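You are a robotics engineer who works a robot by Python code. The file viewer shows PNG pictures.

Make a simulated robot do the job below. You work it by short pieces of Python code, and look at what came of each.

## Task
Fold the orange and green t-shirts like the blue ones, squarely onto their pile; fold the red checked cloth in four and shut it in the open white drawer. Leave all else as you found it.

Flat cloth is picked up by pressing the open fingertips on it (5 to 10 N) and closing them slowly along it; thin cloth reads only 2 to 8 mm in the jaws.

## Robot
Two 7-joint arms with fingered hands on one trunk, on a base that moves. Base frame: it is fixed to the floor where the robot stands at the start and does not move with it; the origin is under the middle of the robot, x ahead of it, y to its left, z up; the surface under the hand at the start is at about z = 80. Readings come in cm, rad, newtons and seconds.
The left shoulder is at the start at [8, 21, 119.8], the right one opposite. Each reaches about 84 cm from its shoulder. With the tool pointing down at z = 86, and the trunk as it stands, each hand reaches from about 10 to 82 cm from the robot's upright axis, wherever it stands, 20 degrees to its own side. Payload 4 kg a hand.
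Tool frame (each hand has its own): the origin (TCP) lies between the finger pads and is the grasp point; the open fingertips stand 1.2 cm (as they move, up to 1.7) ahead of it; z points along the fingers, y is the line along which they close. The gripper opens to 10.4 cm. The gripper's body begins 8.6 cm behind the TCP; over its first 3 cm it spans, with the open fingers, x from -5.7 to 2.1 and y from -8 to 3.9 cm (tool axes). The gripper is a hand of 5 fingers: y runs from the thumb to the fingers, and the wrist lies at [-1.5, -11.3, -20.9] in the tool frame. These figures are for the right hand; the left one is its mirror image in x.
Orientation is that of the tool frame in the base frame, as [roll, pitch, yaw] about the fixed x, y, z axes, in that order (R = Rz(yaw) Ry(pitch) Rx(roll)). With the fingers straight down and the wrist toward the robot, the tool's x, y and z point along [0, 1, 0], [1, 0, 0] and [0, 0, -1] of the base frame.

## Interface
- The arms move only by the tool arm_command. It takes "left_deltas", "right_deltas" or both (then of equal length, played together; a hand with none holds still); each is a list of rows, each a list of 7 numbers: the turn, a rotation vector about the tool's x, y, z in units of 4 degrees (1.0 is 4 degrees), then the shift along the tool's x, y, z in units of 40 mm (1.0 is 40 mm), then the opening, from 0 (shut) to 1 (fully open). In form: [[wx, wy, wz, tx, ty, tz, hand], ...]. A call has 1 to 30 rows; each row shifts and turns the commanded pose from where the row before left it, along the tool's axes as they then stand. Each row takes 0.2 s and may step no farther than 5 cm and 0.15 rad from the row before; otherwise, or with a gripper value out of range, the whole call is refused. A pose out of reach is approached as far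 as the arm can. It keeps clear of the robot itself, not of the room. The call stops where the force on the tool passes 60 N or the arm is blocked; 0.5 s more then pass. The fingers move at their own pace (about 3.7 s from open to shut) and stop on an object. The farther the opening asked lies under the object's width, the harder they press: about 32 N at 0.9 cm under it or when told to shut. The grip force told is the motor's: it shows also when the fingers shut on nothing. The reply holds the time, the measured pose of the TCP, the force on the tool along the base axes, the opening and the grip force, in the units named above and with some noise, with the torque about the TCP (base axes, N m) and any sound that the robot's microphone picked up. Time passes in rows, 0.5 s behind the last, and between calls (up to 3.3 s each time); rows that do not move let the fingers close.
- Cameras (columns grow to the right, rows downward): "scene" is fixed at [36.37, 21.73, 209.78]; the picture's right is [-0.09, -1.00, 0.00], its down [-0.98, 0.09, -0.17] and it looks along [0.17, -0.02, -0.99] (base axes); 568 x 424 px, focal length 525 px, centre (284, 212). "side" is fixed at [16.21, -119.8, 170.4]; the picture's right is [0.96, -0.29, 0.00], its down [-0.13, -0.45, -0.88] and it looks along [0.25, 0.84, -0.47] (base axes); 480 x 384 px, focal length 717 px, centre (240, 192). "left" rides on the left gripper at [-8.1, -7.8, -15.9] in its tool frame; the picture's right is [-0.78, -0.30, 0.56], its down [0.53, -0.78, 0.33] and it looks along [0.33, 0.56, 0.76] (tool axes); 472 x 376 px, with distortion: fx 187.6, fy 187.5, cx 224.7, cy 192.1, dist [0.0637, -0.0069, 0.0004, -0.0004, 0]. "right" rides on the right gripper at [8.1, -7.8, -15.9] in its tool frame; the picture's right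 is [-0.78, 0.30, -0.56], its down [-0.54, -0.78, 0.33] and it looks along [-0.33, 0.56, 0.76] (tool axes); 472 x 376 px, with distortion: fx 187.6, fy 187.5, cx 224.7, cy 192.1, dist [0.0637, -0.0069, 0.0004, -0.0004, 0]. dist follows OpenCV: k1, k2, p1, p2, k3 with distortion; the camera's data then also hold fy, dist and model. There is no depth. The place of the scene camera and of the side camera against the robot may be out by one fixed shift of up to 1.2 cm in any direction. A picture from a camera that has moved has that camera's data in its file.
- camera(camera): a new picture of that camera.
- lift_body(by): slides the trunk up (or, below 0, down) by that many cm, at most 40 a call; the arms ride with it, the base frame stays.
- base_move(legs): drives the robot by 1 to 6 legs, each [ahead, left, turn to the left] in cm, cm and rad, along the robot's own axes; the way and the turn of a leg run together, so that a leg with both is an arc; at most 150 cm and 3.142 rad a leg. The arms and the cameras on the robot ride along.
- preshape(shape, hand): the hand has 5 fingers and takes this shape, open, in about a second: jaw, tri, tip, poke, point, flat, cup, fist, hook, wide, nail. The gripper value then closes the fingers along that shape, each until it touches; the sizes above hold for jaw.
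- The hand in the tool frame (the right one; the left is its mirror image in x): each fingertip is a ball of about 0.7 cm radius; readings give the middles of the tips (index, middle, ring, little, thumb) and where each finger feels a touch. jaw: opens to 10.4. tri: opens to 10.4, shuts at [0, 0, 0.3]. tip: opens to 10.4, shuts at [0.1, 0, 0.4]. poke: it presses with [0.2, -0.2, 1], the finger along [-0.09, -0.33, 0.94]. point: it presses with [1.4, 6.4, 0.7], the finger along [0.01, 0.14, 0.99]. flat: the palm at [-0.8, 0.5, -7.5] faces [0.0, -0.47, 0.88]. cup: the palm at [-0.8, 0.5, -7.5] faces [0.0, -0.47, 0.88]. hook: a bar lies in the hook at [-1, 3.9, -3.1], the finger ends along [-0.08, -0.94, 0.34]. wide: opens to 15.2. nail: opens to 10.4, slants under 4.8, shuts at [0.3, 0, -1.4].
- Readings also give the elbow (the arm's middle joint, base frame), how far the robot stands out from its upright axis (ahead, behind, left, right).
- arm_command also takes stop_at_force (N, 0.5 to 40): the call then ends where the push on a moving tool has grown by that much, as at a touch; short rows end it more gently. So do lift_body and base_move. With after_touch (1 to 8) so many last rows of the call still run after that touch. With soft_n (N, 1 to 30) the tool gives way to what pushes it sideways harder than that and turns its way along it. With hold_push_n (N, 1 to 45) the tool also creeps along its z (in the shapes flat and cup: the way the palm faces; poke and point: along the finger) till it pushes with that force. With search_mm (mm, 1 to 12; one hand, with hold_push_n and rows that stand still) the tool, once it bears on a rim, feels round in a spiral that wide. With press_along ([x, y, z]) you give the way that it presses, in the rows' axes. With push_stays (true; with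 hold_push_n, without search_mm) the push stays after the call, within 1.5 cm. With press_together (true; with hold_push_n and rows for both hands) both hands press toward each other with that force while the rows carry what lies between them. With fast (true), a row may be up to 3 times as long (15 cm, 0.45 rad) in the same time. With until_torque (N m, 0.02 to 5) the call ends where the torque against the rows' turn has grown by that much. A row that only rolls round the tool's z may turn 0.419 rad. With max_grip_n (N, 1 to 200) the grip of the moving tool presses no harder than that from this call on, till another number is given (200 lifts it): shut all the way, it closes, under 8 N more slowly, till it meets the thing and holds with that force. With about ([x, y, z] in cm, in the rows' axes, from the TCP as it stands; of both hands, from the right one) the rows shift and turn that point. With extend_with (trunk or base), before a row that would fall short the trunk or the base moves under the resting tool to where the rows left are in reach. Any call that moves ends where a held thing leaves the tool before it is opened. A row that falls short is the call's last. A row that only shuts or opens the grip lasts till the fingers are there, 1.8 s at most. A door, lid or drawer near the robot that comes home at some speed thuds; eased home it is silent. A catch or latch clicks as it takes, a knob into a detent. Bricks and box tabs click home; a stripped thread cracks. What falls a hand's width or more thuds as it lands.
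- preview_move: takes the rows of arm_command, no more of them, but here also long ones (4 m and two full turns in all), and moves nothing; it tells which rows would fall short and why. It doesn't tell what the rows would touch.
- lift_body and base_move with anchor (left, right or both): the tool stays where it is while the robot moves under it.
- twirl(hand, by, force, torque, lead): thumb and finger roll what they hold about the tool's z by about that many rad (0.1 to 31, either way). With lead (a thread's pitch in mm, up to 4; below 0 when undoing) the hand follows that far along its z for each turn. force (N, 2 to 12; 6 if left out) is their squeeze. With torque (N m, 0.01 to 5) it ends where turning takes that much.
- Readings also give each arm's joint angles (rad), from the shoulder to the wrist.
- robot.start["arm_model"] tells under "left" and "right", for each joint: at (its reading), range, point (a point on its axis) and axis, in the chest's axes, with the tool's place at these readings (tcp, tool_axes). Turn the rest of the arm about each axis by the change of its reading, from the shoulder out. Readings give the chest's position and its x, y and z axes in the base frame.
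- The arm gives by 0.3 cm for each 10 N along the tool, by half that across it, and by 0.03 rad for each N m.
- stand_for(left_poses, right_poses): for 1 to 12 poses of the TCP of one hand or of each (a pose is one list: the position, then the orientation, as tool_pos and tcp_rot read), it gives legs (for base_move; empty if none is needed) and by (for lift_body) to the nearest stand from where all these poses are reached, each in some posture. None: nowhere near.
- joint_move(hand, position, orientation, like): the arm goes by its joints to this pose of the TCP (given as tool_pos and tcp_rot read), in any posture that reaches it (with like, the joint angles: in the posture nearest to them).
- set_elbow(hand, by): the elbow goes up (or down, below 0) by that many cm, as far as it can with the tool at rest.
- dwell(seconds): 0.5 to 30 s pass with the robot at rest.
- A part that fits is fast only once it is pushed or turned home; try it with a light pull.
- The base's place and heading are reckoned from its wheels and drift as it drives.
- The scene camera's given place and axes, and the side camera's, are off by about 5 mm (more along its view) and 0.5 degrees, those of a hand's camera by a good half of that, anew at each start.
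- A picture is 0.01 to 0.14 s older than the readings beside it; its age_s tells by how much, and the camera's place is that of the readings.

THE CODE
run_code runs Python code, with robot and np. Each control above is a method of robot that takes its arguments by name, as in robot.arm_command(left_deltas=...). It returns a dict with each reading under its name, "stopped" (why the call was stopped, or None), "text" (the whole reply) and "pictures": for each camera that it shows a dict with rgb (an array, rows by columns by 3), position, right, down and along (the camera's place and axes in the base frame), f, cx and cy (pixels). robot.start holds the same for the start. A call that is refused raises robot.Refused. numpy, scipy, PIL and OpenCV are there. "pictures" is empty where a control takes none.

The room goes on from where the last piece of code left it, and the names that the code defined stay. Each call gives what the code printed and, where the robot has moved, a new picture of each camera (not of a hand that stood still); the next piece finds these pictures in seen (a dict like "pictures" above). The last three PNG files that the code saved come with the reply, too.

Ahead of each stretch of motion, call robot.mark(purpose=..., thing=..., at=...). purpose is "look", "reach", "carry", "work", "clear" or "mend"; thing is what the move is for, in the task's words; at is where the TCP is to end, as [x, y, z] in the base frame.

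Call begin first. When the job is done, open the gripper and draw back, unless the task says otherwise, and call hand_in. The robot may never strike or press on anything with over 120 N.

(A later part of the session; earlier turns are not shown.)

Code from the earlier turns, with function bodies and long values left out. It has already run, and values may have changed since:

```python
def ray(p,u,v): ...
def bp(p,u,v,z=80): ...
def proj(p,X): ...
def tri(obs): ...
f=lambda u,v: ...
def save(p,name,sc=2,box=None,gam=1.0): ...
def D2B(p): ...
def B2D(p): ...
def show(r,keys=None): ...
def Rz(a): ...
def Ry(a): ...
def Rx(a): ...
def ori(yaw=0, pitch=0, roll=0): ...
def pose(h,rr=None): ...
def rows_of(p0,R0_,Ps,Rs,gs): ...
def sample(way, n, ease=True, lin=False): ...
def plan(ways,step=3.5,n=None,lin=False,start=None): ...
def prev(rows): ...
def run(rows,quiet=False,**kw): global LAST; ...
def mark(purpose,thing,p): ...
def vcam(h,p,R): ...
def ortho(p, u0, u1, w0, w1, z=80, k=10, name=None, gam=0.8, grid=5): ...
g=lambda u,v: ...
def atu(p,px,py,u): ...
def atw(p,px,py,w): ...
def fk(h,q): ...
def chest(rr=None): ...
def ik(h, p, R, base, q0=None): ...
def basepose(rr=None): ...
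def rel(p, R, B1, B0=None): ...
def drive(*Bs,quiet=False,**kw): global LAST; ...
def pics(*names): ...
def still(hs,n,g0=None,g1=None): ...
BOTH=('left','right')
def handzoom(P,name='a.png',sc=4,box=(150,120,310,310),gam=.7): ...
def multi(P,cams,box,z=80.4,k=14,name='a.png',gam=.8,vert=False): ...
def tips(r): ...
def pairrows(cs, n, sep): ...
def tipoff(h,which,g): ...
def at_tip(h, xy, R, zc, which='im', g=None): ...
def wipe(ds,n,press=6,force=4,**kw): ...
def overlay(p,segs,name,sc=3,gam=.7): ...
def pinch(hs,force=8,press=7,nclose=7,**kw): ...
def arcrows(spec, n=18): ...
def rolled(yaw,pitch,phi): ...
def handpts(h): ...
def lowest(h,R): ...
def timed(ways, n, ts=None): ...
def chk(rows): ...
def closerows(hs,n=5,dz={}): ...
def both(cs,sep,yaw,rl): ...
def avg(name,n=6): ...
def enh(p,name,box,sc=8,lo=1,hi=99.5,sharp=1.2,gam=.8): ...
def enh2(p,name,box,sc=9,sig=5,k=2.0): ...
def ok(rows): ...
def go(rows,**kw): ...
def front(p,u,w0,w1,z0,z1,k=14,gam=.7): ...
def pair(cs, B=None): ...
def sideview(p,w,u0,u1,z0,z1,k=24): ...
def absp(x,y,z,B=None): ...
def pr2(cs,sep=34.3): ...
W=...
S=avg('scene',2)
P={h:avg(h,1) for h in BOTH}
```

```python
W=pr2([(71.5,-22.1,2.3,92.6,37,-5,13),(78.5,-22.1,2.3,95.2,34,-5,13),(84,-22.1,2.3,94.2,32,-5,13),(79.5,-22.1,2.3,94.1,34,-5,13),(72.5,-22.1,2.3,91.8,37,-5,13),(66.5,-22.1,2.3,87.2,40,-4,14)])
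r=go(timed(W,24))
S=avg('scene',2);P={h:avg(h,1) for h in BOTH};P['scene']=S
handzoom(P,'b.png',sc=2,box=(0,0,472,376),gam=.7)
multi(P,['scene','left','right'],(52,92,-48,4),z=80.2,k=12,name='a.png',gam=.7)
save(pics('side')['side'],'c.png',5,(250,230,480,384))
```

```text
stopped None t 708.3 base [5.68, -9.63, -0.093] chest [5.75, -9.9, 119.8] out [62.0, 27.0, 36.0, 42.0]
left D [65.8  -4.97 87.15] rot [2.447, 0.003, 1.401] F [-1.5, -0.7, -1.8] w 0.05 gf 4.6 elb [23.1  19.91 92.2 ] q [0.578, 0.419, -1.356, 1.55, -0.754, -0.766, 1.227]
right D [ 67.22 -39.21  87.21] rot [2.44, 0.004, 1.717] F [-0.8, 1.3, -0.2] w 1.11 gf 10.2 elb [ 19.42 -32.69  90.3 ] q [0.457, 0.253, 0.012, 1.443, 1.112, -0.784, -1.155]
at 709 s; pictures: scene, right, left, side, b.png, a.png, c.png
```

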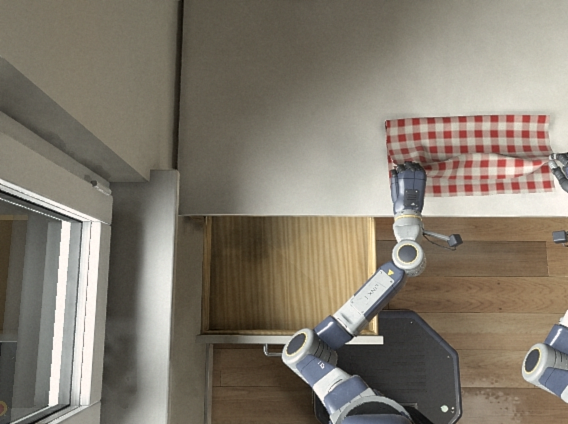

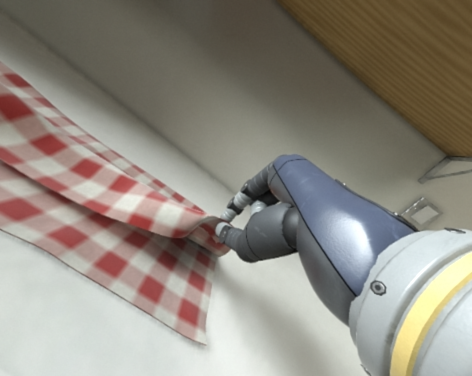

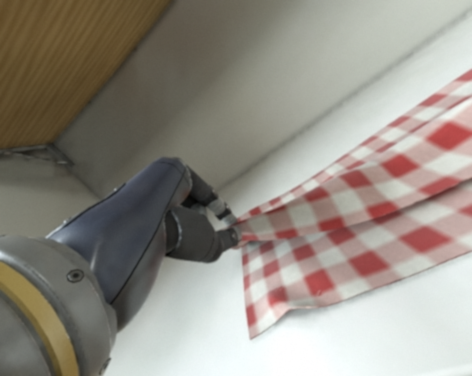

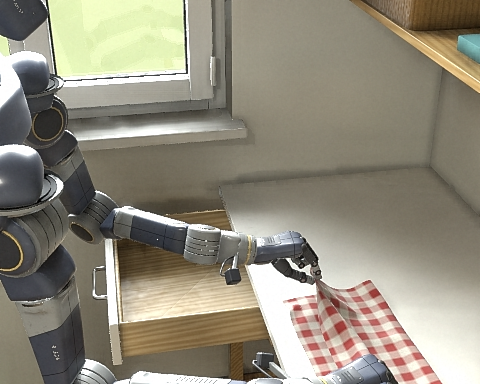

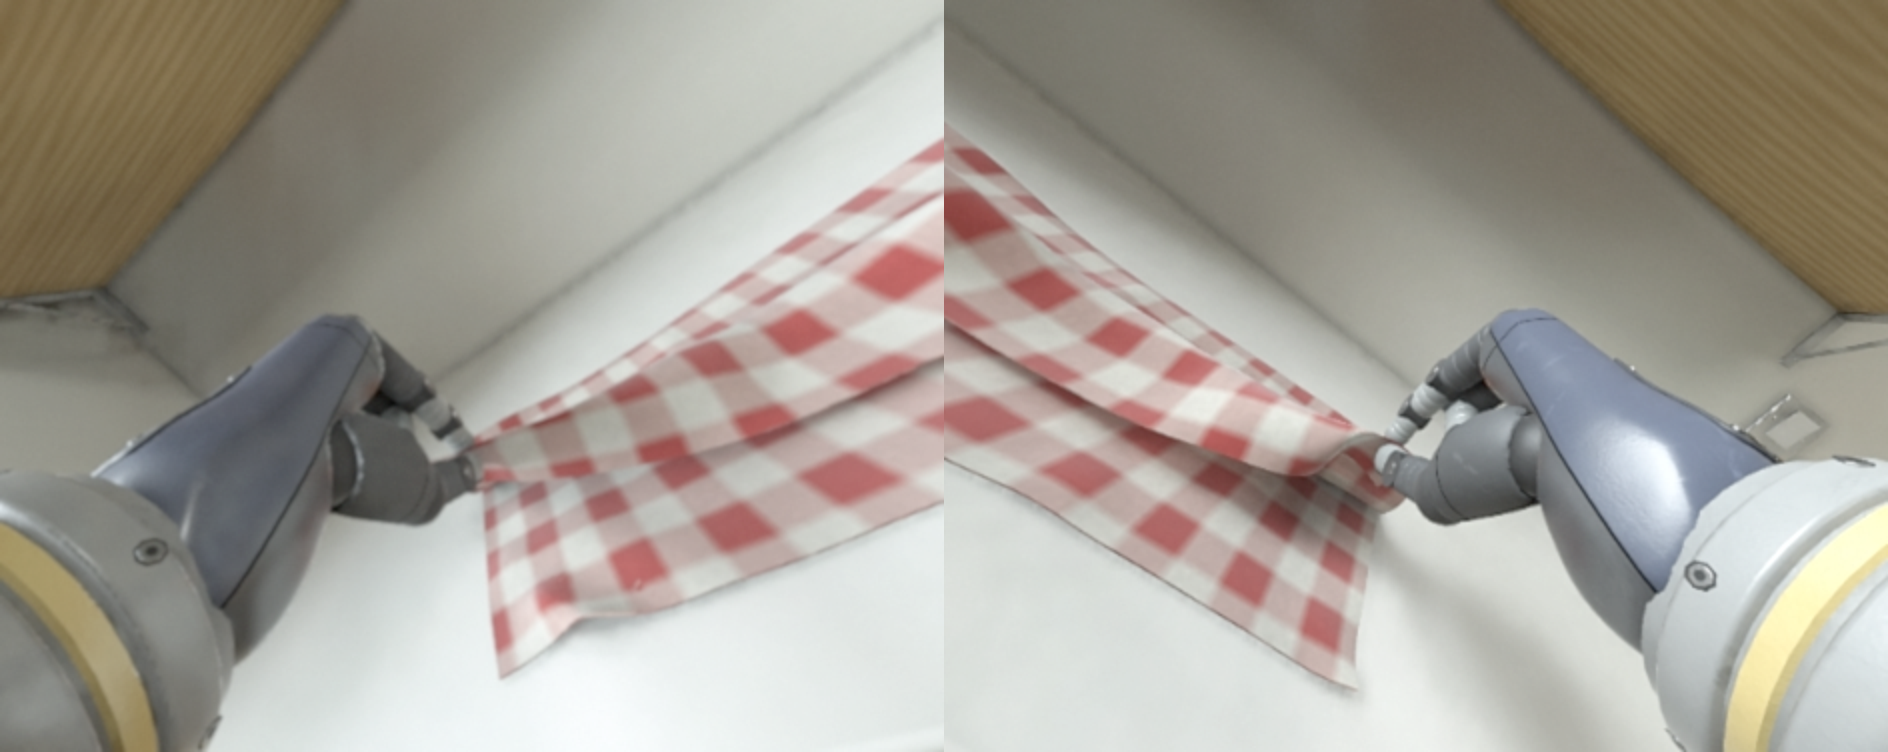

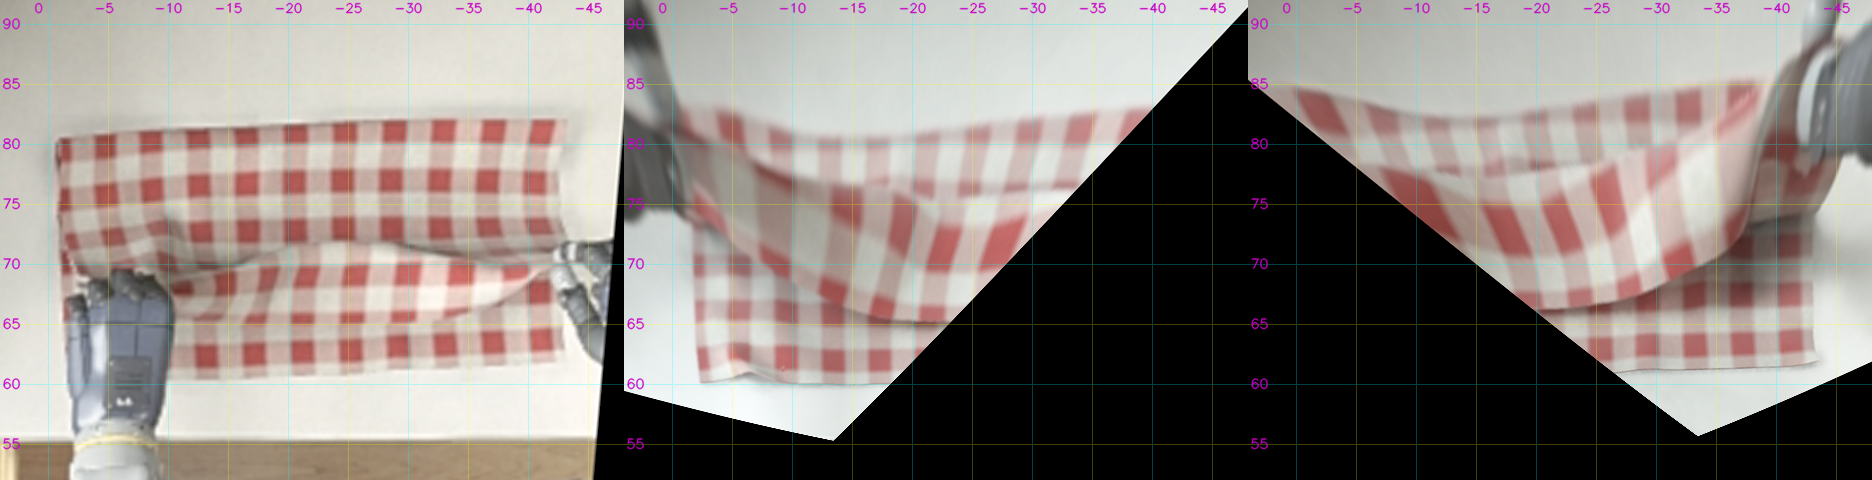

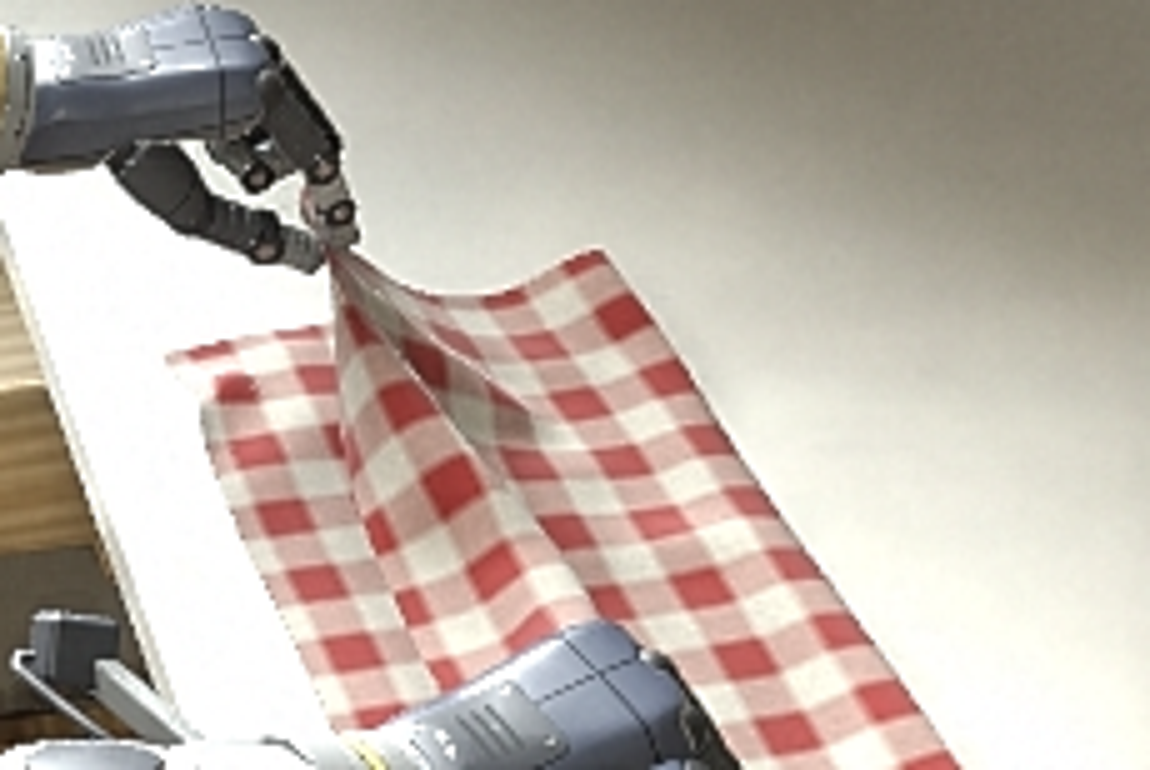

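```python
mark('work','red checked cloth',(63,-4.6,82.4))
W=pr2([(64.7,-22.2,2.6,86.6,40,-4,14),(63.9,-22.2,2.8,84.5,40,-4,14),(63.8,-22.2,2.8,82.4,40,-4,14)],sep=35.1)
r=go(timed(W,9))
S=avg('scene',2);P={h:avg(h,1) for h in BOTH};P['scene']=S
handzoom(P,'b.png',sc=2,box=(0,0,472,376),gam=.7)
multi(P,['scene','left','right'],(52,92,-48,4),z=80.2,k=12,name='a.png',gam=.7)
save(pics('side')['side'],'c.png',5,(250,230,480,384))
```

```text
stopped None t 711.1 base [5.68, -9.64, -0.093] chest [5.69, -9.89, 119.79] out [60.0, 27.0, 34.0, 42.0]
left D [62.95 -4.74 82.46] rot [2.44, 0.001, 1.409] F [-0.8, -0.5, 0.3] w 0.06 gf 3.8 elb [17.98 17.8  90.6 ] q [0.747, 0.234, -1.457, 1.497, -1.028, -0.646, 1.349]
right D [ 64.62 -39.72  82.41] rot [2.442, 0.003, 1.726] F [-1.3, -0.1, 1.0] w 1.11 gf 10.1 elb [ 17.32 -31.69  89.9 ] q [0.485, 0.173, 0.04, 1.374, 1.271, -0.791, -1.382]
at 711 s; pictures: scene, right, left, side, b.png, a.png, c.png
```

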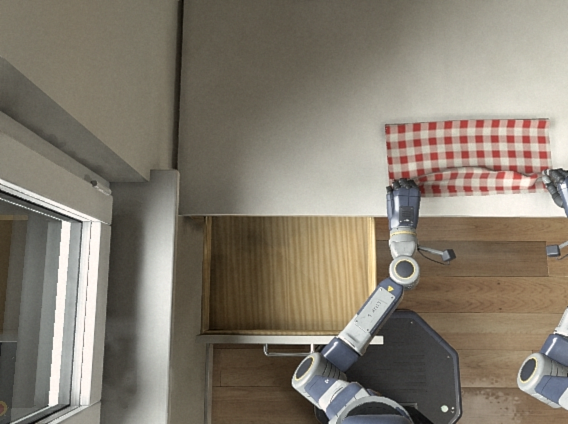

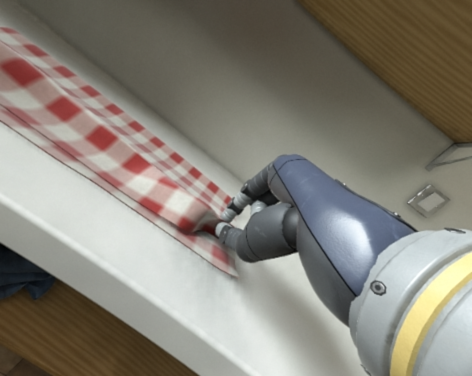

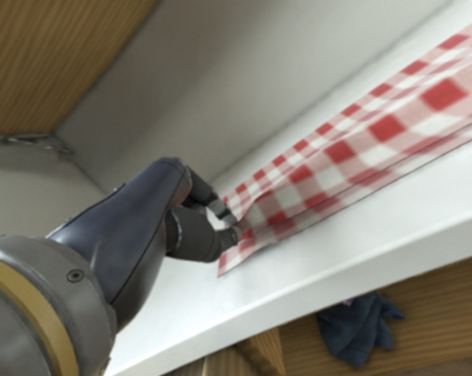

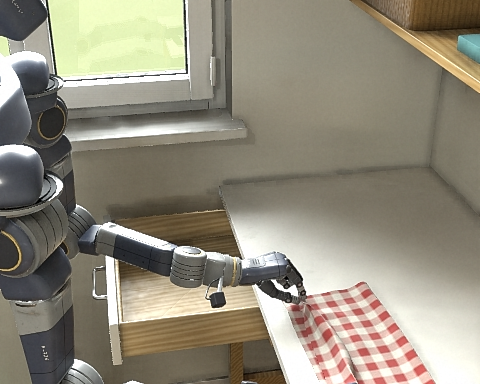

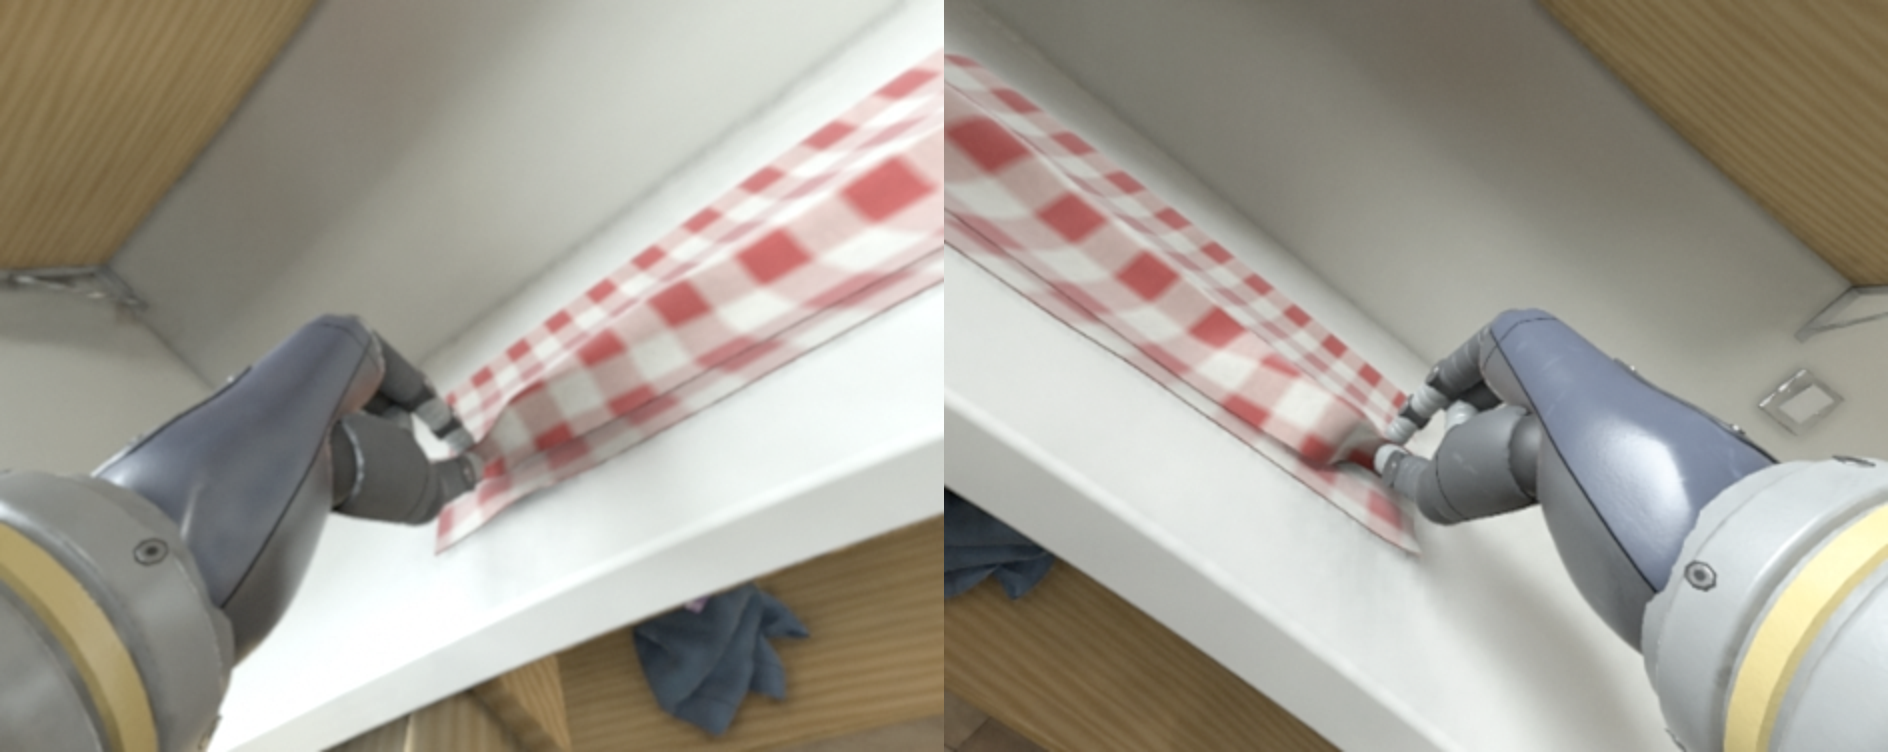

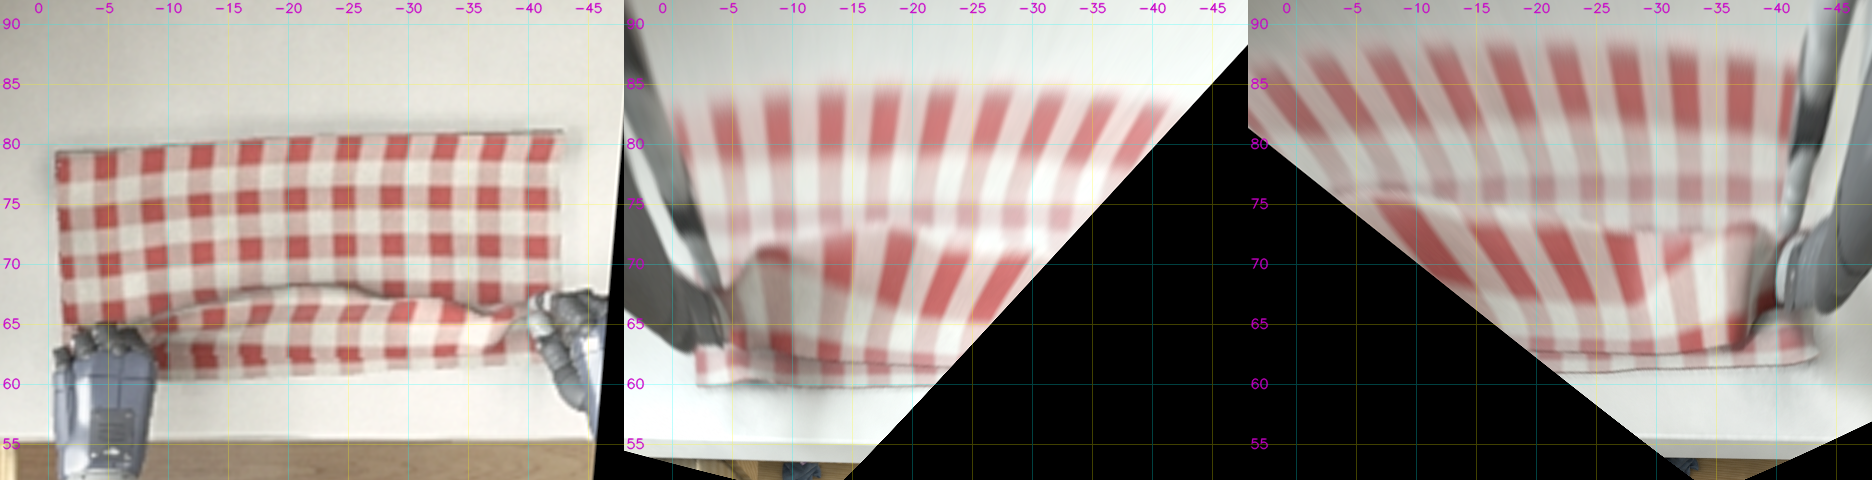

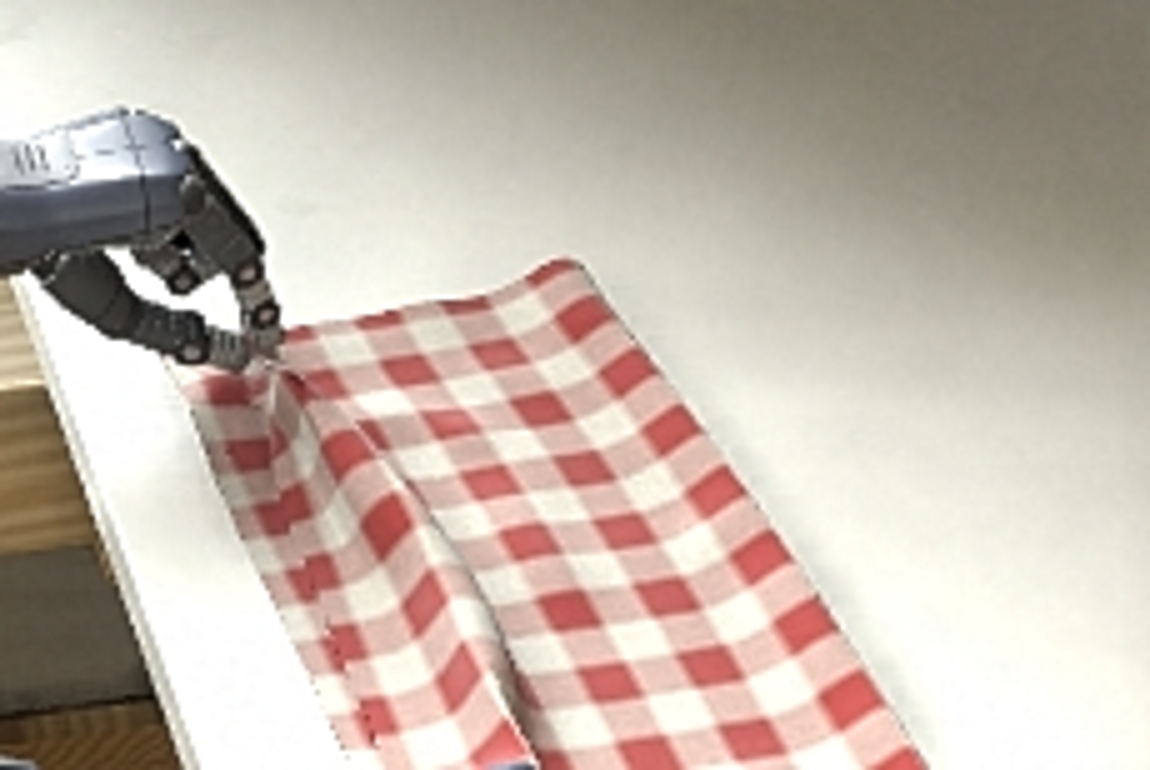

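```python
mark('clear','red checked cloth',(61,-4,90))
pl,pr=pose('left')[0],pose('right')[0]
ways={'left':[(pl+[0,0,.4],ori(-4,40),.2),(pl+[-2,.3,1.2],ori(-4,38),.26),(pl+[-2,1,8],ori(-4,25),.3)],
      'right':[(pr+[0,0,.4],ori(14,40),.22),(pr+[-2,-.3,1.2],ori(14,38),.28),(pr+[-2,-1,8],ori(14,25),.3)]}
r=go(timed(ways,13))
S=avg('scene',4);P={h:avg(h,2) for h in BOTH};P['scene']=S
handzoom(P,'b.png',sc=2,box=(0,0,472,376),gam=.7)
multi(P,['scene','left','right'],(52,92,-48,4),z=80.4,k=12,name='a.png',gam=.7)
save(pics('side')['side'],'c.png',5,(250,230,480,384))
```

```text
stopped None t 714.9 base [5.68, -9.64, -0.093] chest [5.73, -9.89, 119.81] out [60.0, 27.0, 37.0, 43.0]
left D [60.94 -3.71 90.45] rot [2.705, 0.002, 1.404] F [-2.1, 0.0, -0.6] w 3.17 gf 0.0 elb [24.51 20.95 93.1 ] q [0.588, 0.487, -1.311, 1.817, -0.274, -1.129, 0.843]
right D [ 62.79 -40.84  90.43] rot [2.705, -0.005, 1.72] F [-1.2, 0.6, -2.2] w 3.07 gf 0.1 elb [ 21.24 -33.82  90.7 ] q [0.497, 0.325, 0.019, 1.663, 0.719, -1.162, -0.754]
at 715 s; pictures: scene, right, left, side, b.png, a.png, c.png
```

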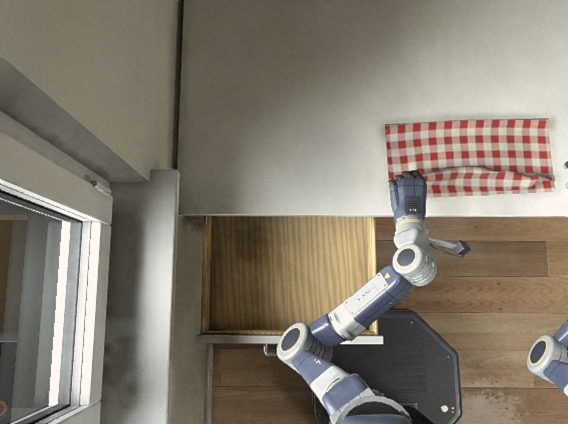

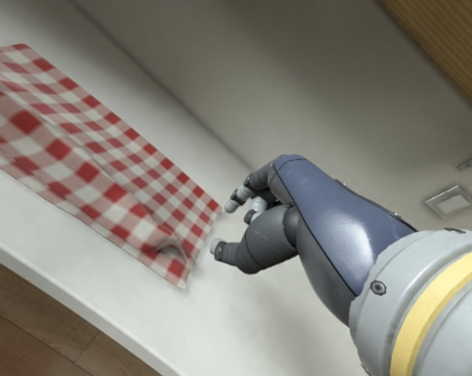

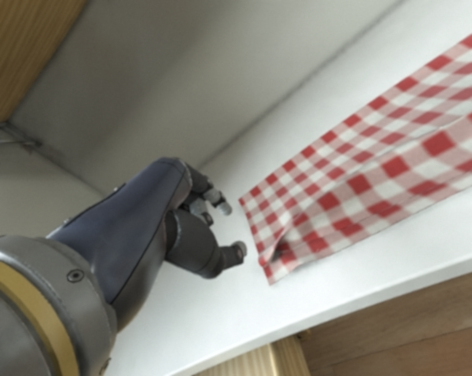

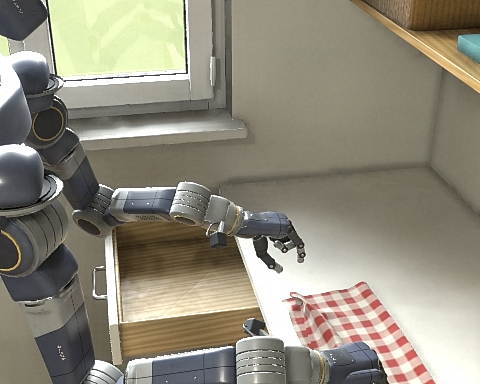

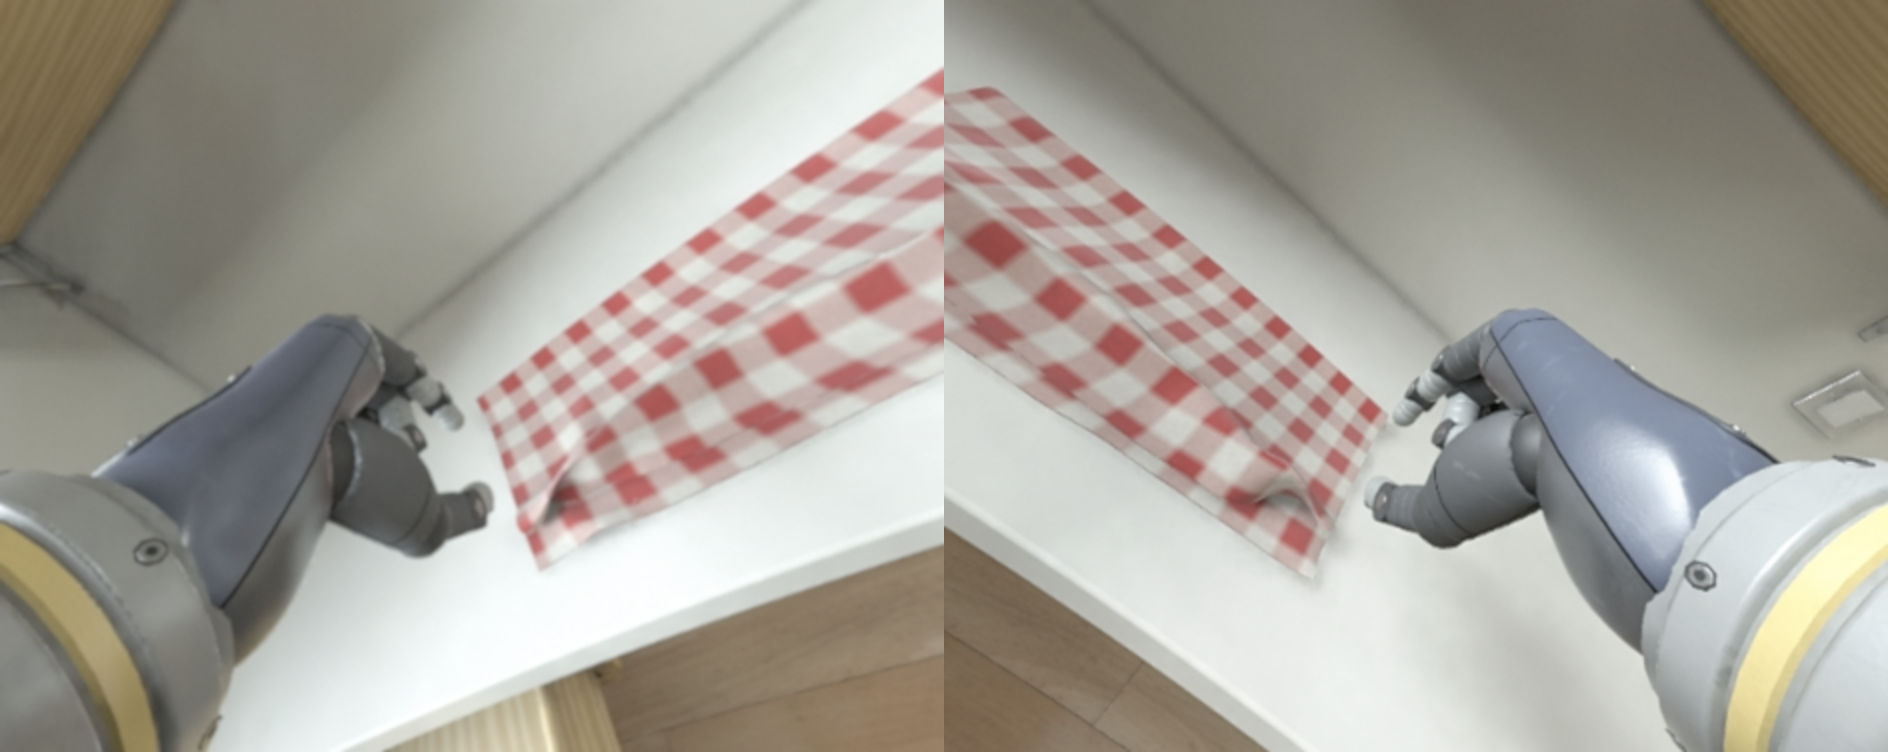

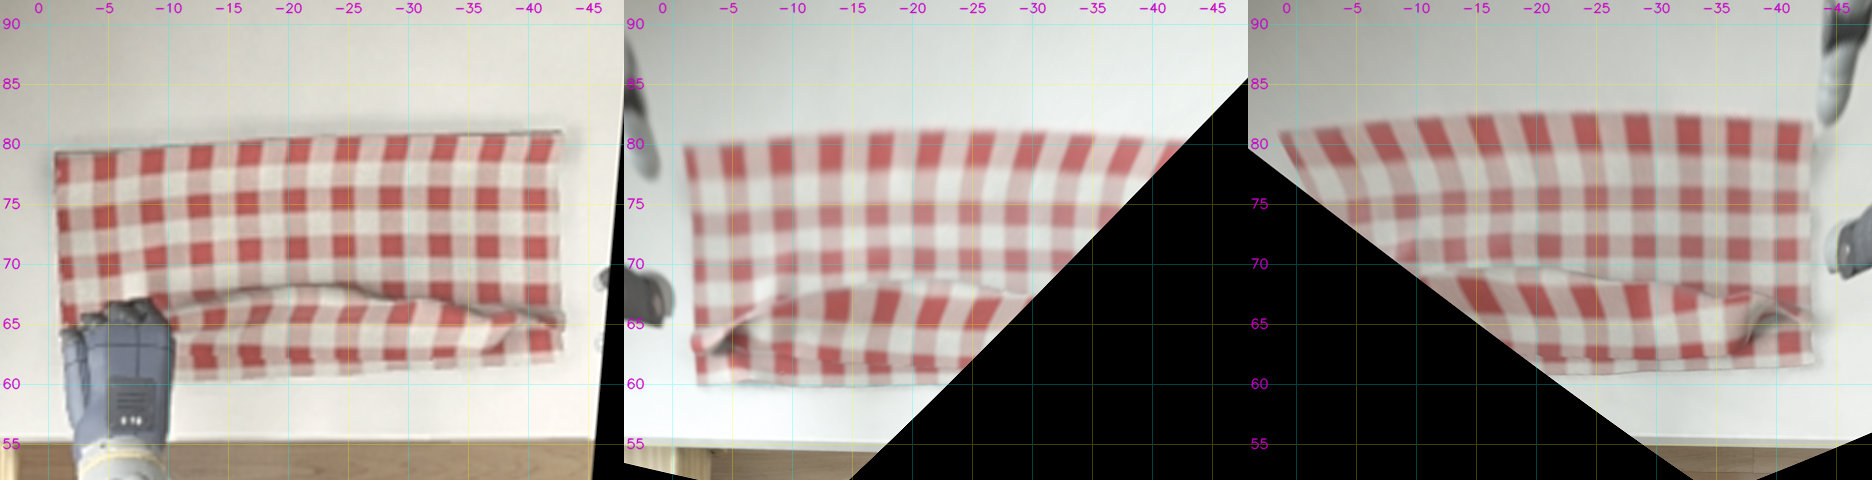

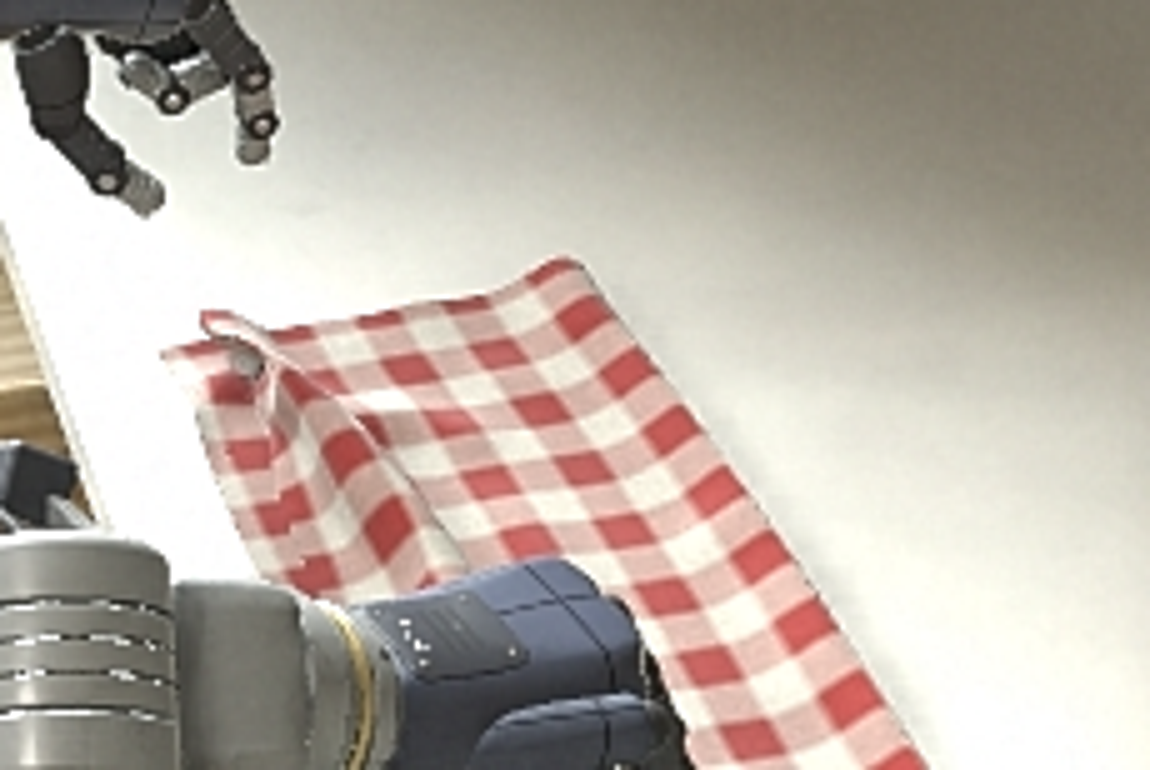

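```python
P={h:avg(h,6) for h in BOTH};S=avg('scene',10);P['scene']=S
save(P['left'],'a.png',8,(235,180,365,300),.8);save(P['right'],'b.png',8,(100,185,230,305),.8)
ortho(S,55,85,-47,3,z=81,k=26,name='c.png',gam=.9);
```

```text
at 715 s; pictures: a.png, b.png, c.png
```

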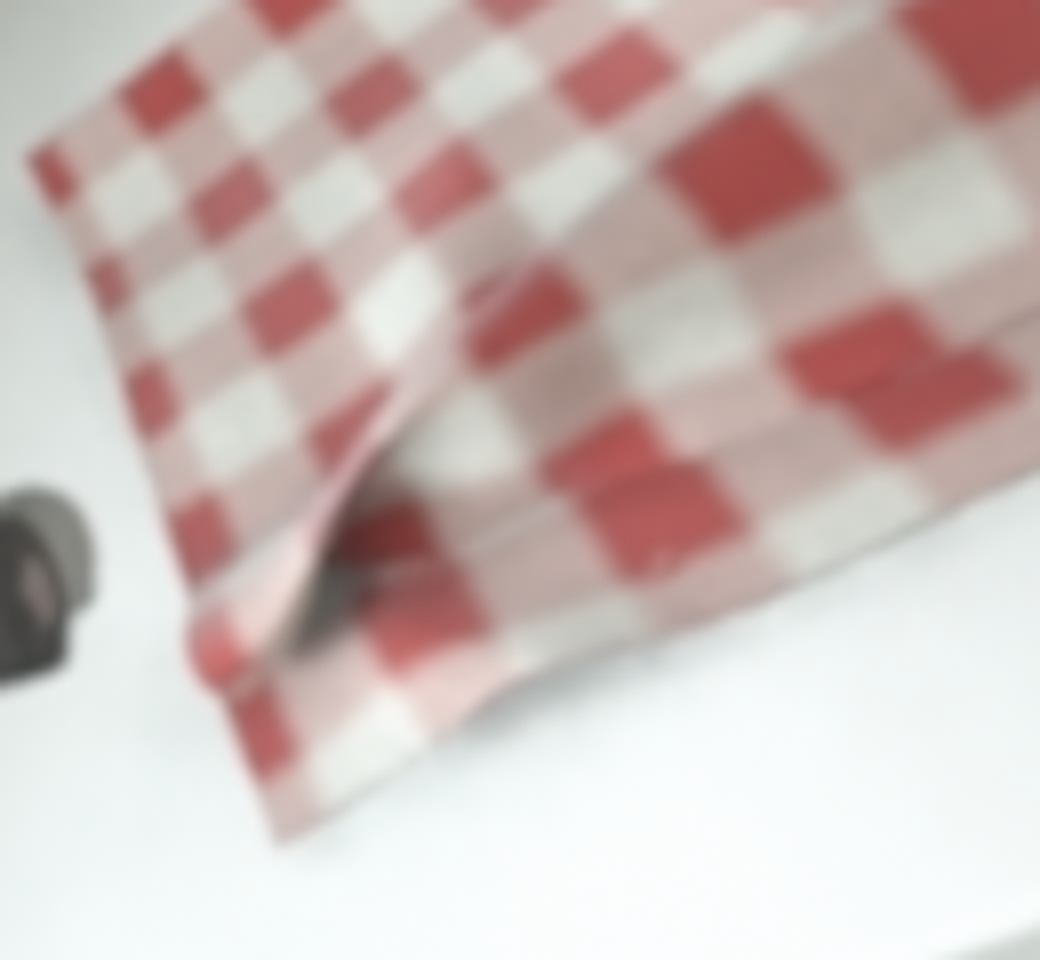

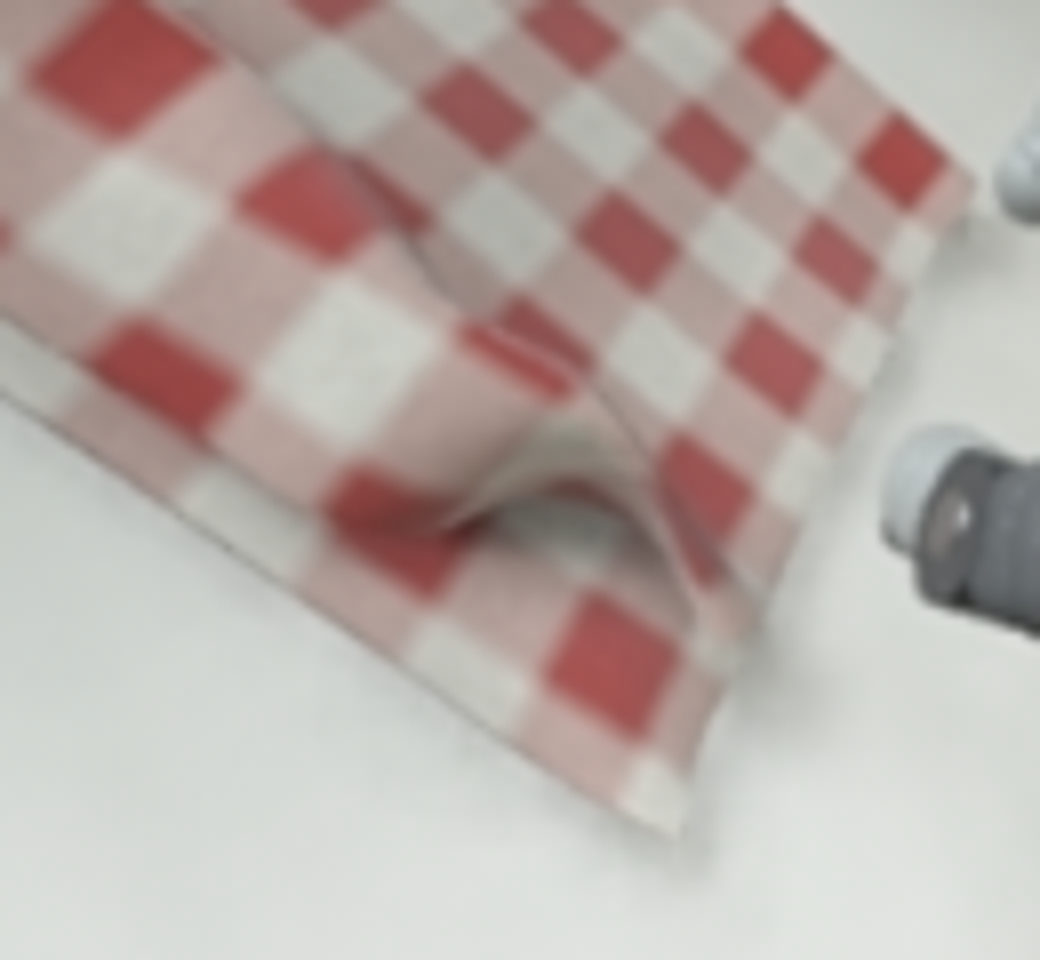

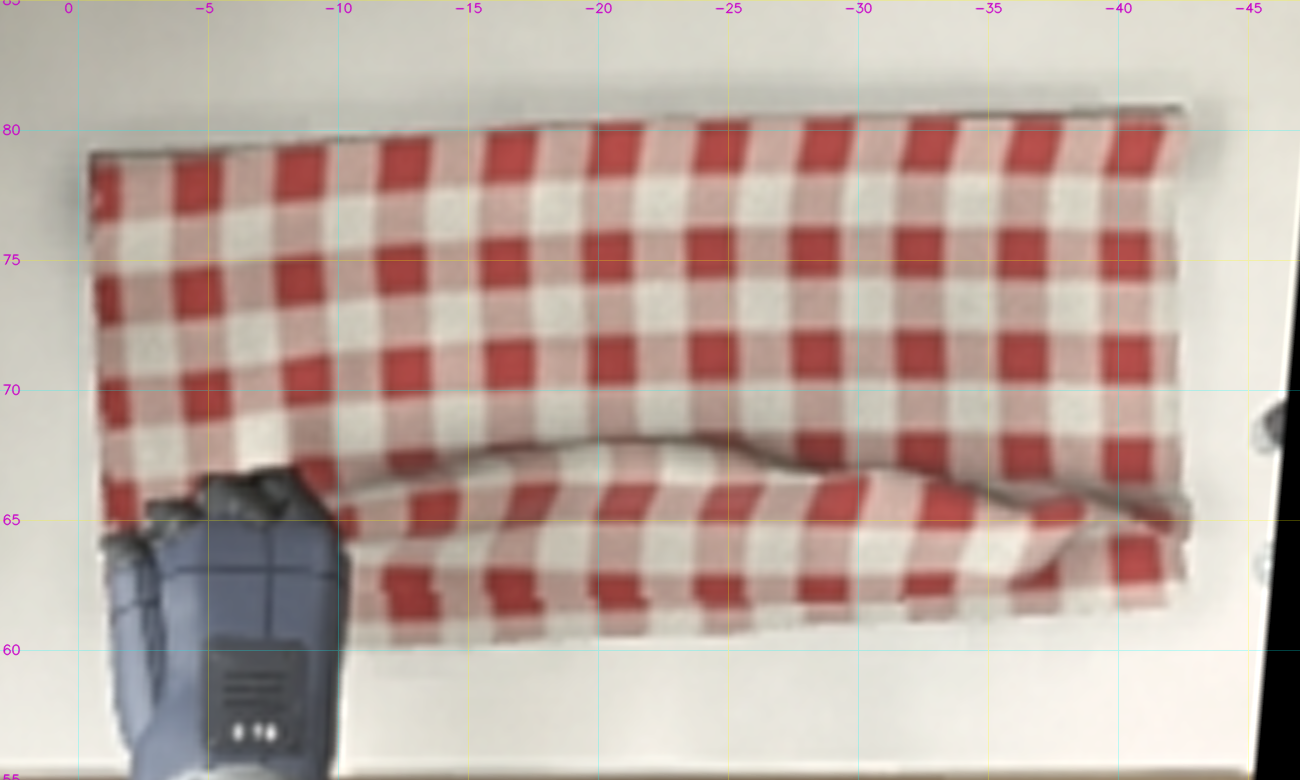

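```python
mark('mend','red checked cloth',(78.4,-7.3,84))
ways={'left':[((71,-6,89),ori(0,10),.32),((78.3,-7.3,84.2),ori(2,0),.32)],'right':[((72,-38.5,89),ori(8,10),.32),((79.7,-36.7,84.2),ori(2,0),.32)]}
r=go(timed(ways,10))
P={h:avg(h,3) for h in BOTH}
handzoom(P,'b.png',sc=4,gam=.7)
multi(P,['left','right'],(62,90,-46,2),z=81.2,k=18,name='a.png',gam=.7)
```

```text
stopped None t 718.1 base [5.68, -9.63, -0.093] chest [5.92, -9.93, 119.8] out [78.0, 27.0, 28.0, 34.0]
left D [78.34 -7.4  84.21] rot [3.138, -0.009, 1.513] F [-1.1, 0.3, -0.9] w 3.33 gf 0.1 elb [ 41.06   9.68 106.3 ] q [-0.138, 1.145, -0.88, 0.506, 0.37, -0.96, 0.702]
right D [ 79.65 -36.75  84.14] rot [-3.14, 0.0, 1.506] F [0.7, 1.9, -0.8] w 3.26 gf 0.0 elb [ 38.26 -35.3  102.2 ] q [0.199, 1.009, -0.138, 0.606, 0.225, -0.97, -0.182]
at 718 s; pictures: scene, right, left, side, b.png, a.png
```

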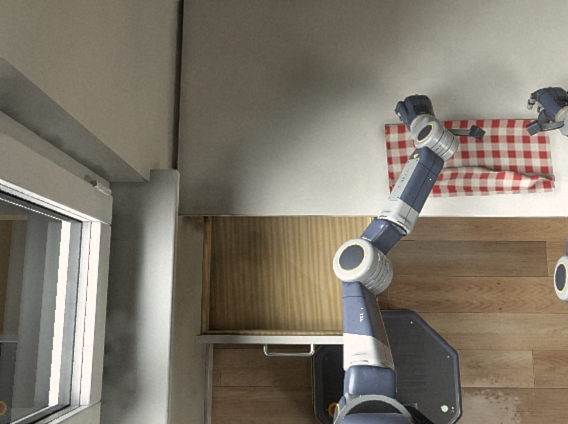

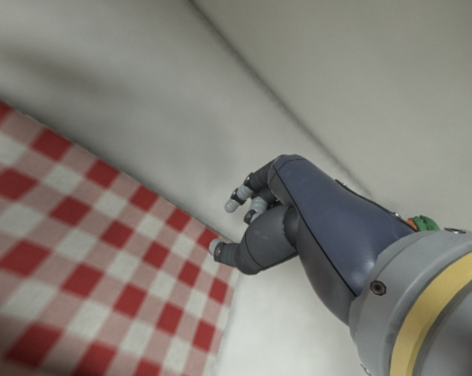

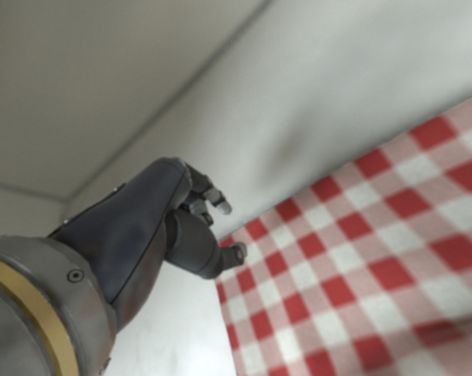

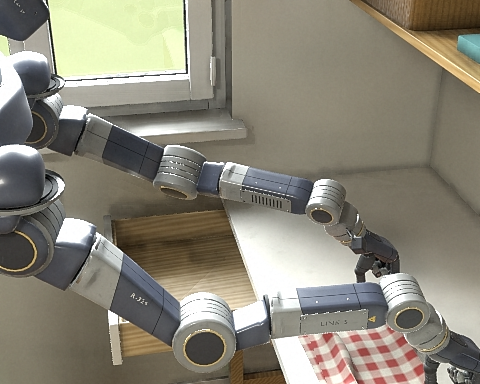

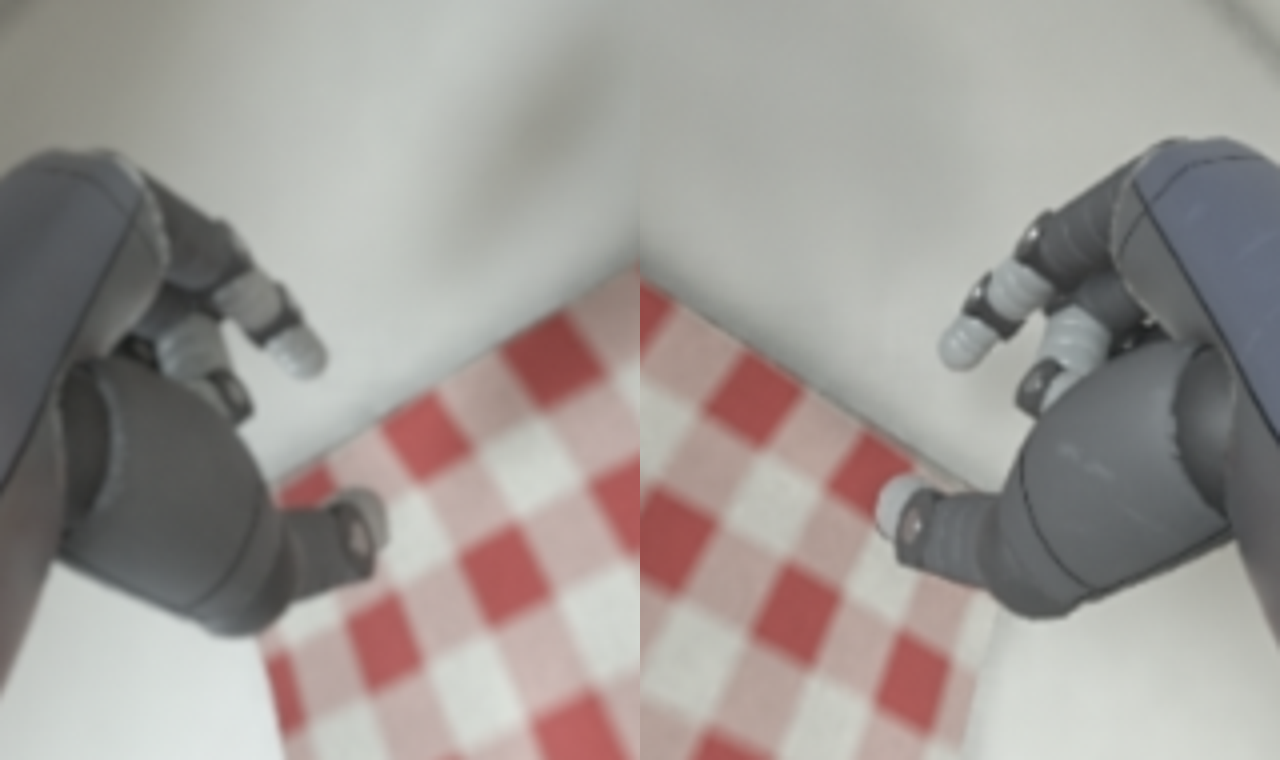

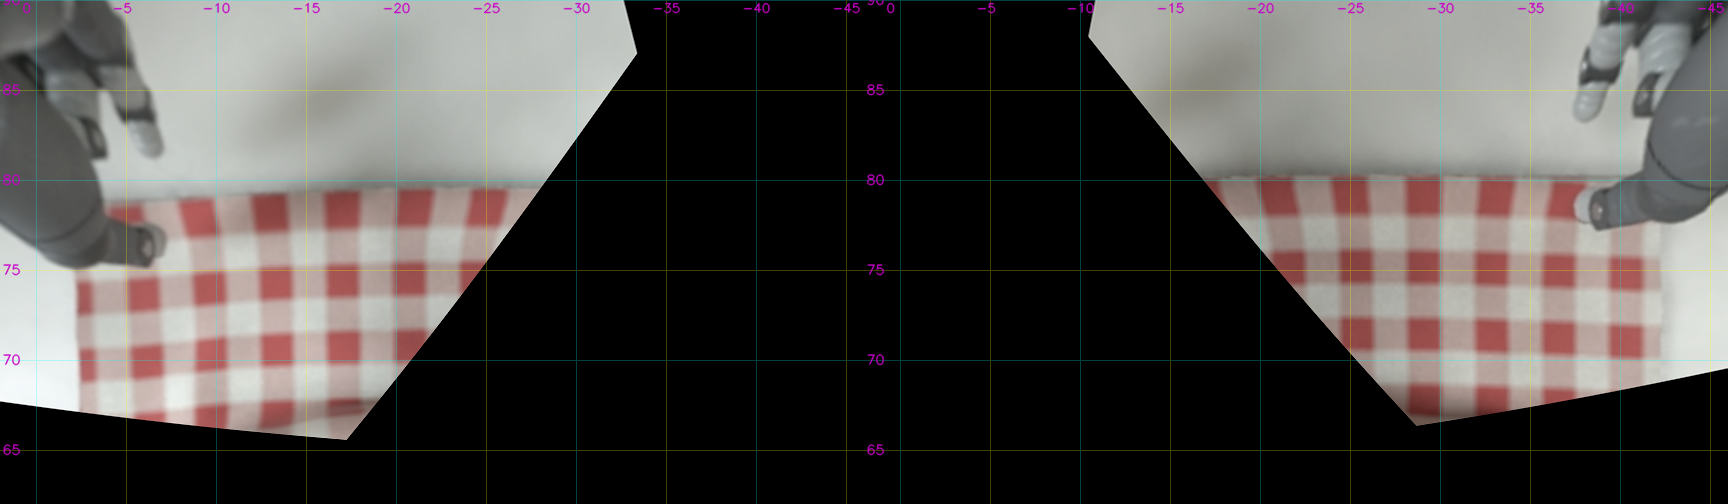

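```python
import inspect
print(pose('left')[0], pose('right')[0], basepose())
P=pics('scene','left','right','side')
save(P['scene'],'a_scene.png',2)
multi(P,['scene','left','right'],(45,95,-55,10),80.5,8,'a_multi.png')
```

```text
[78.34 -7.4  84.21] [ 79.65 -36.75  84.14] [ 6.58 -9.04  0.17]
at 718 s; pictures: a_scene.png, a_multi.png
```

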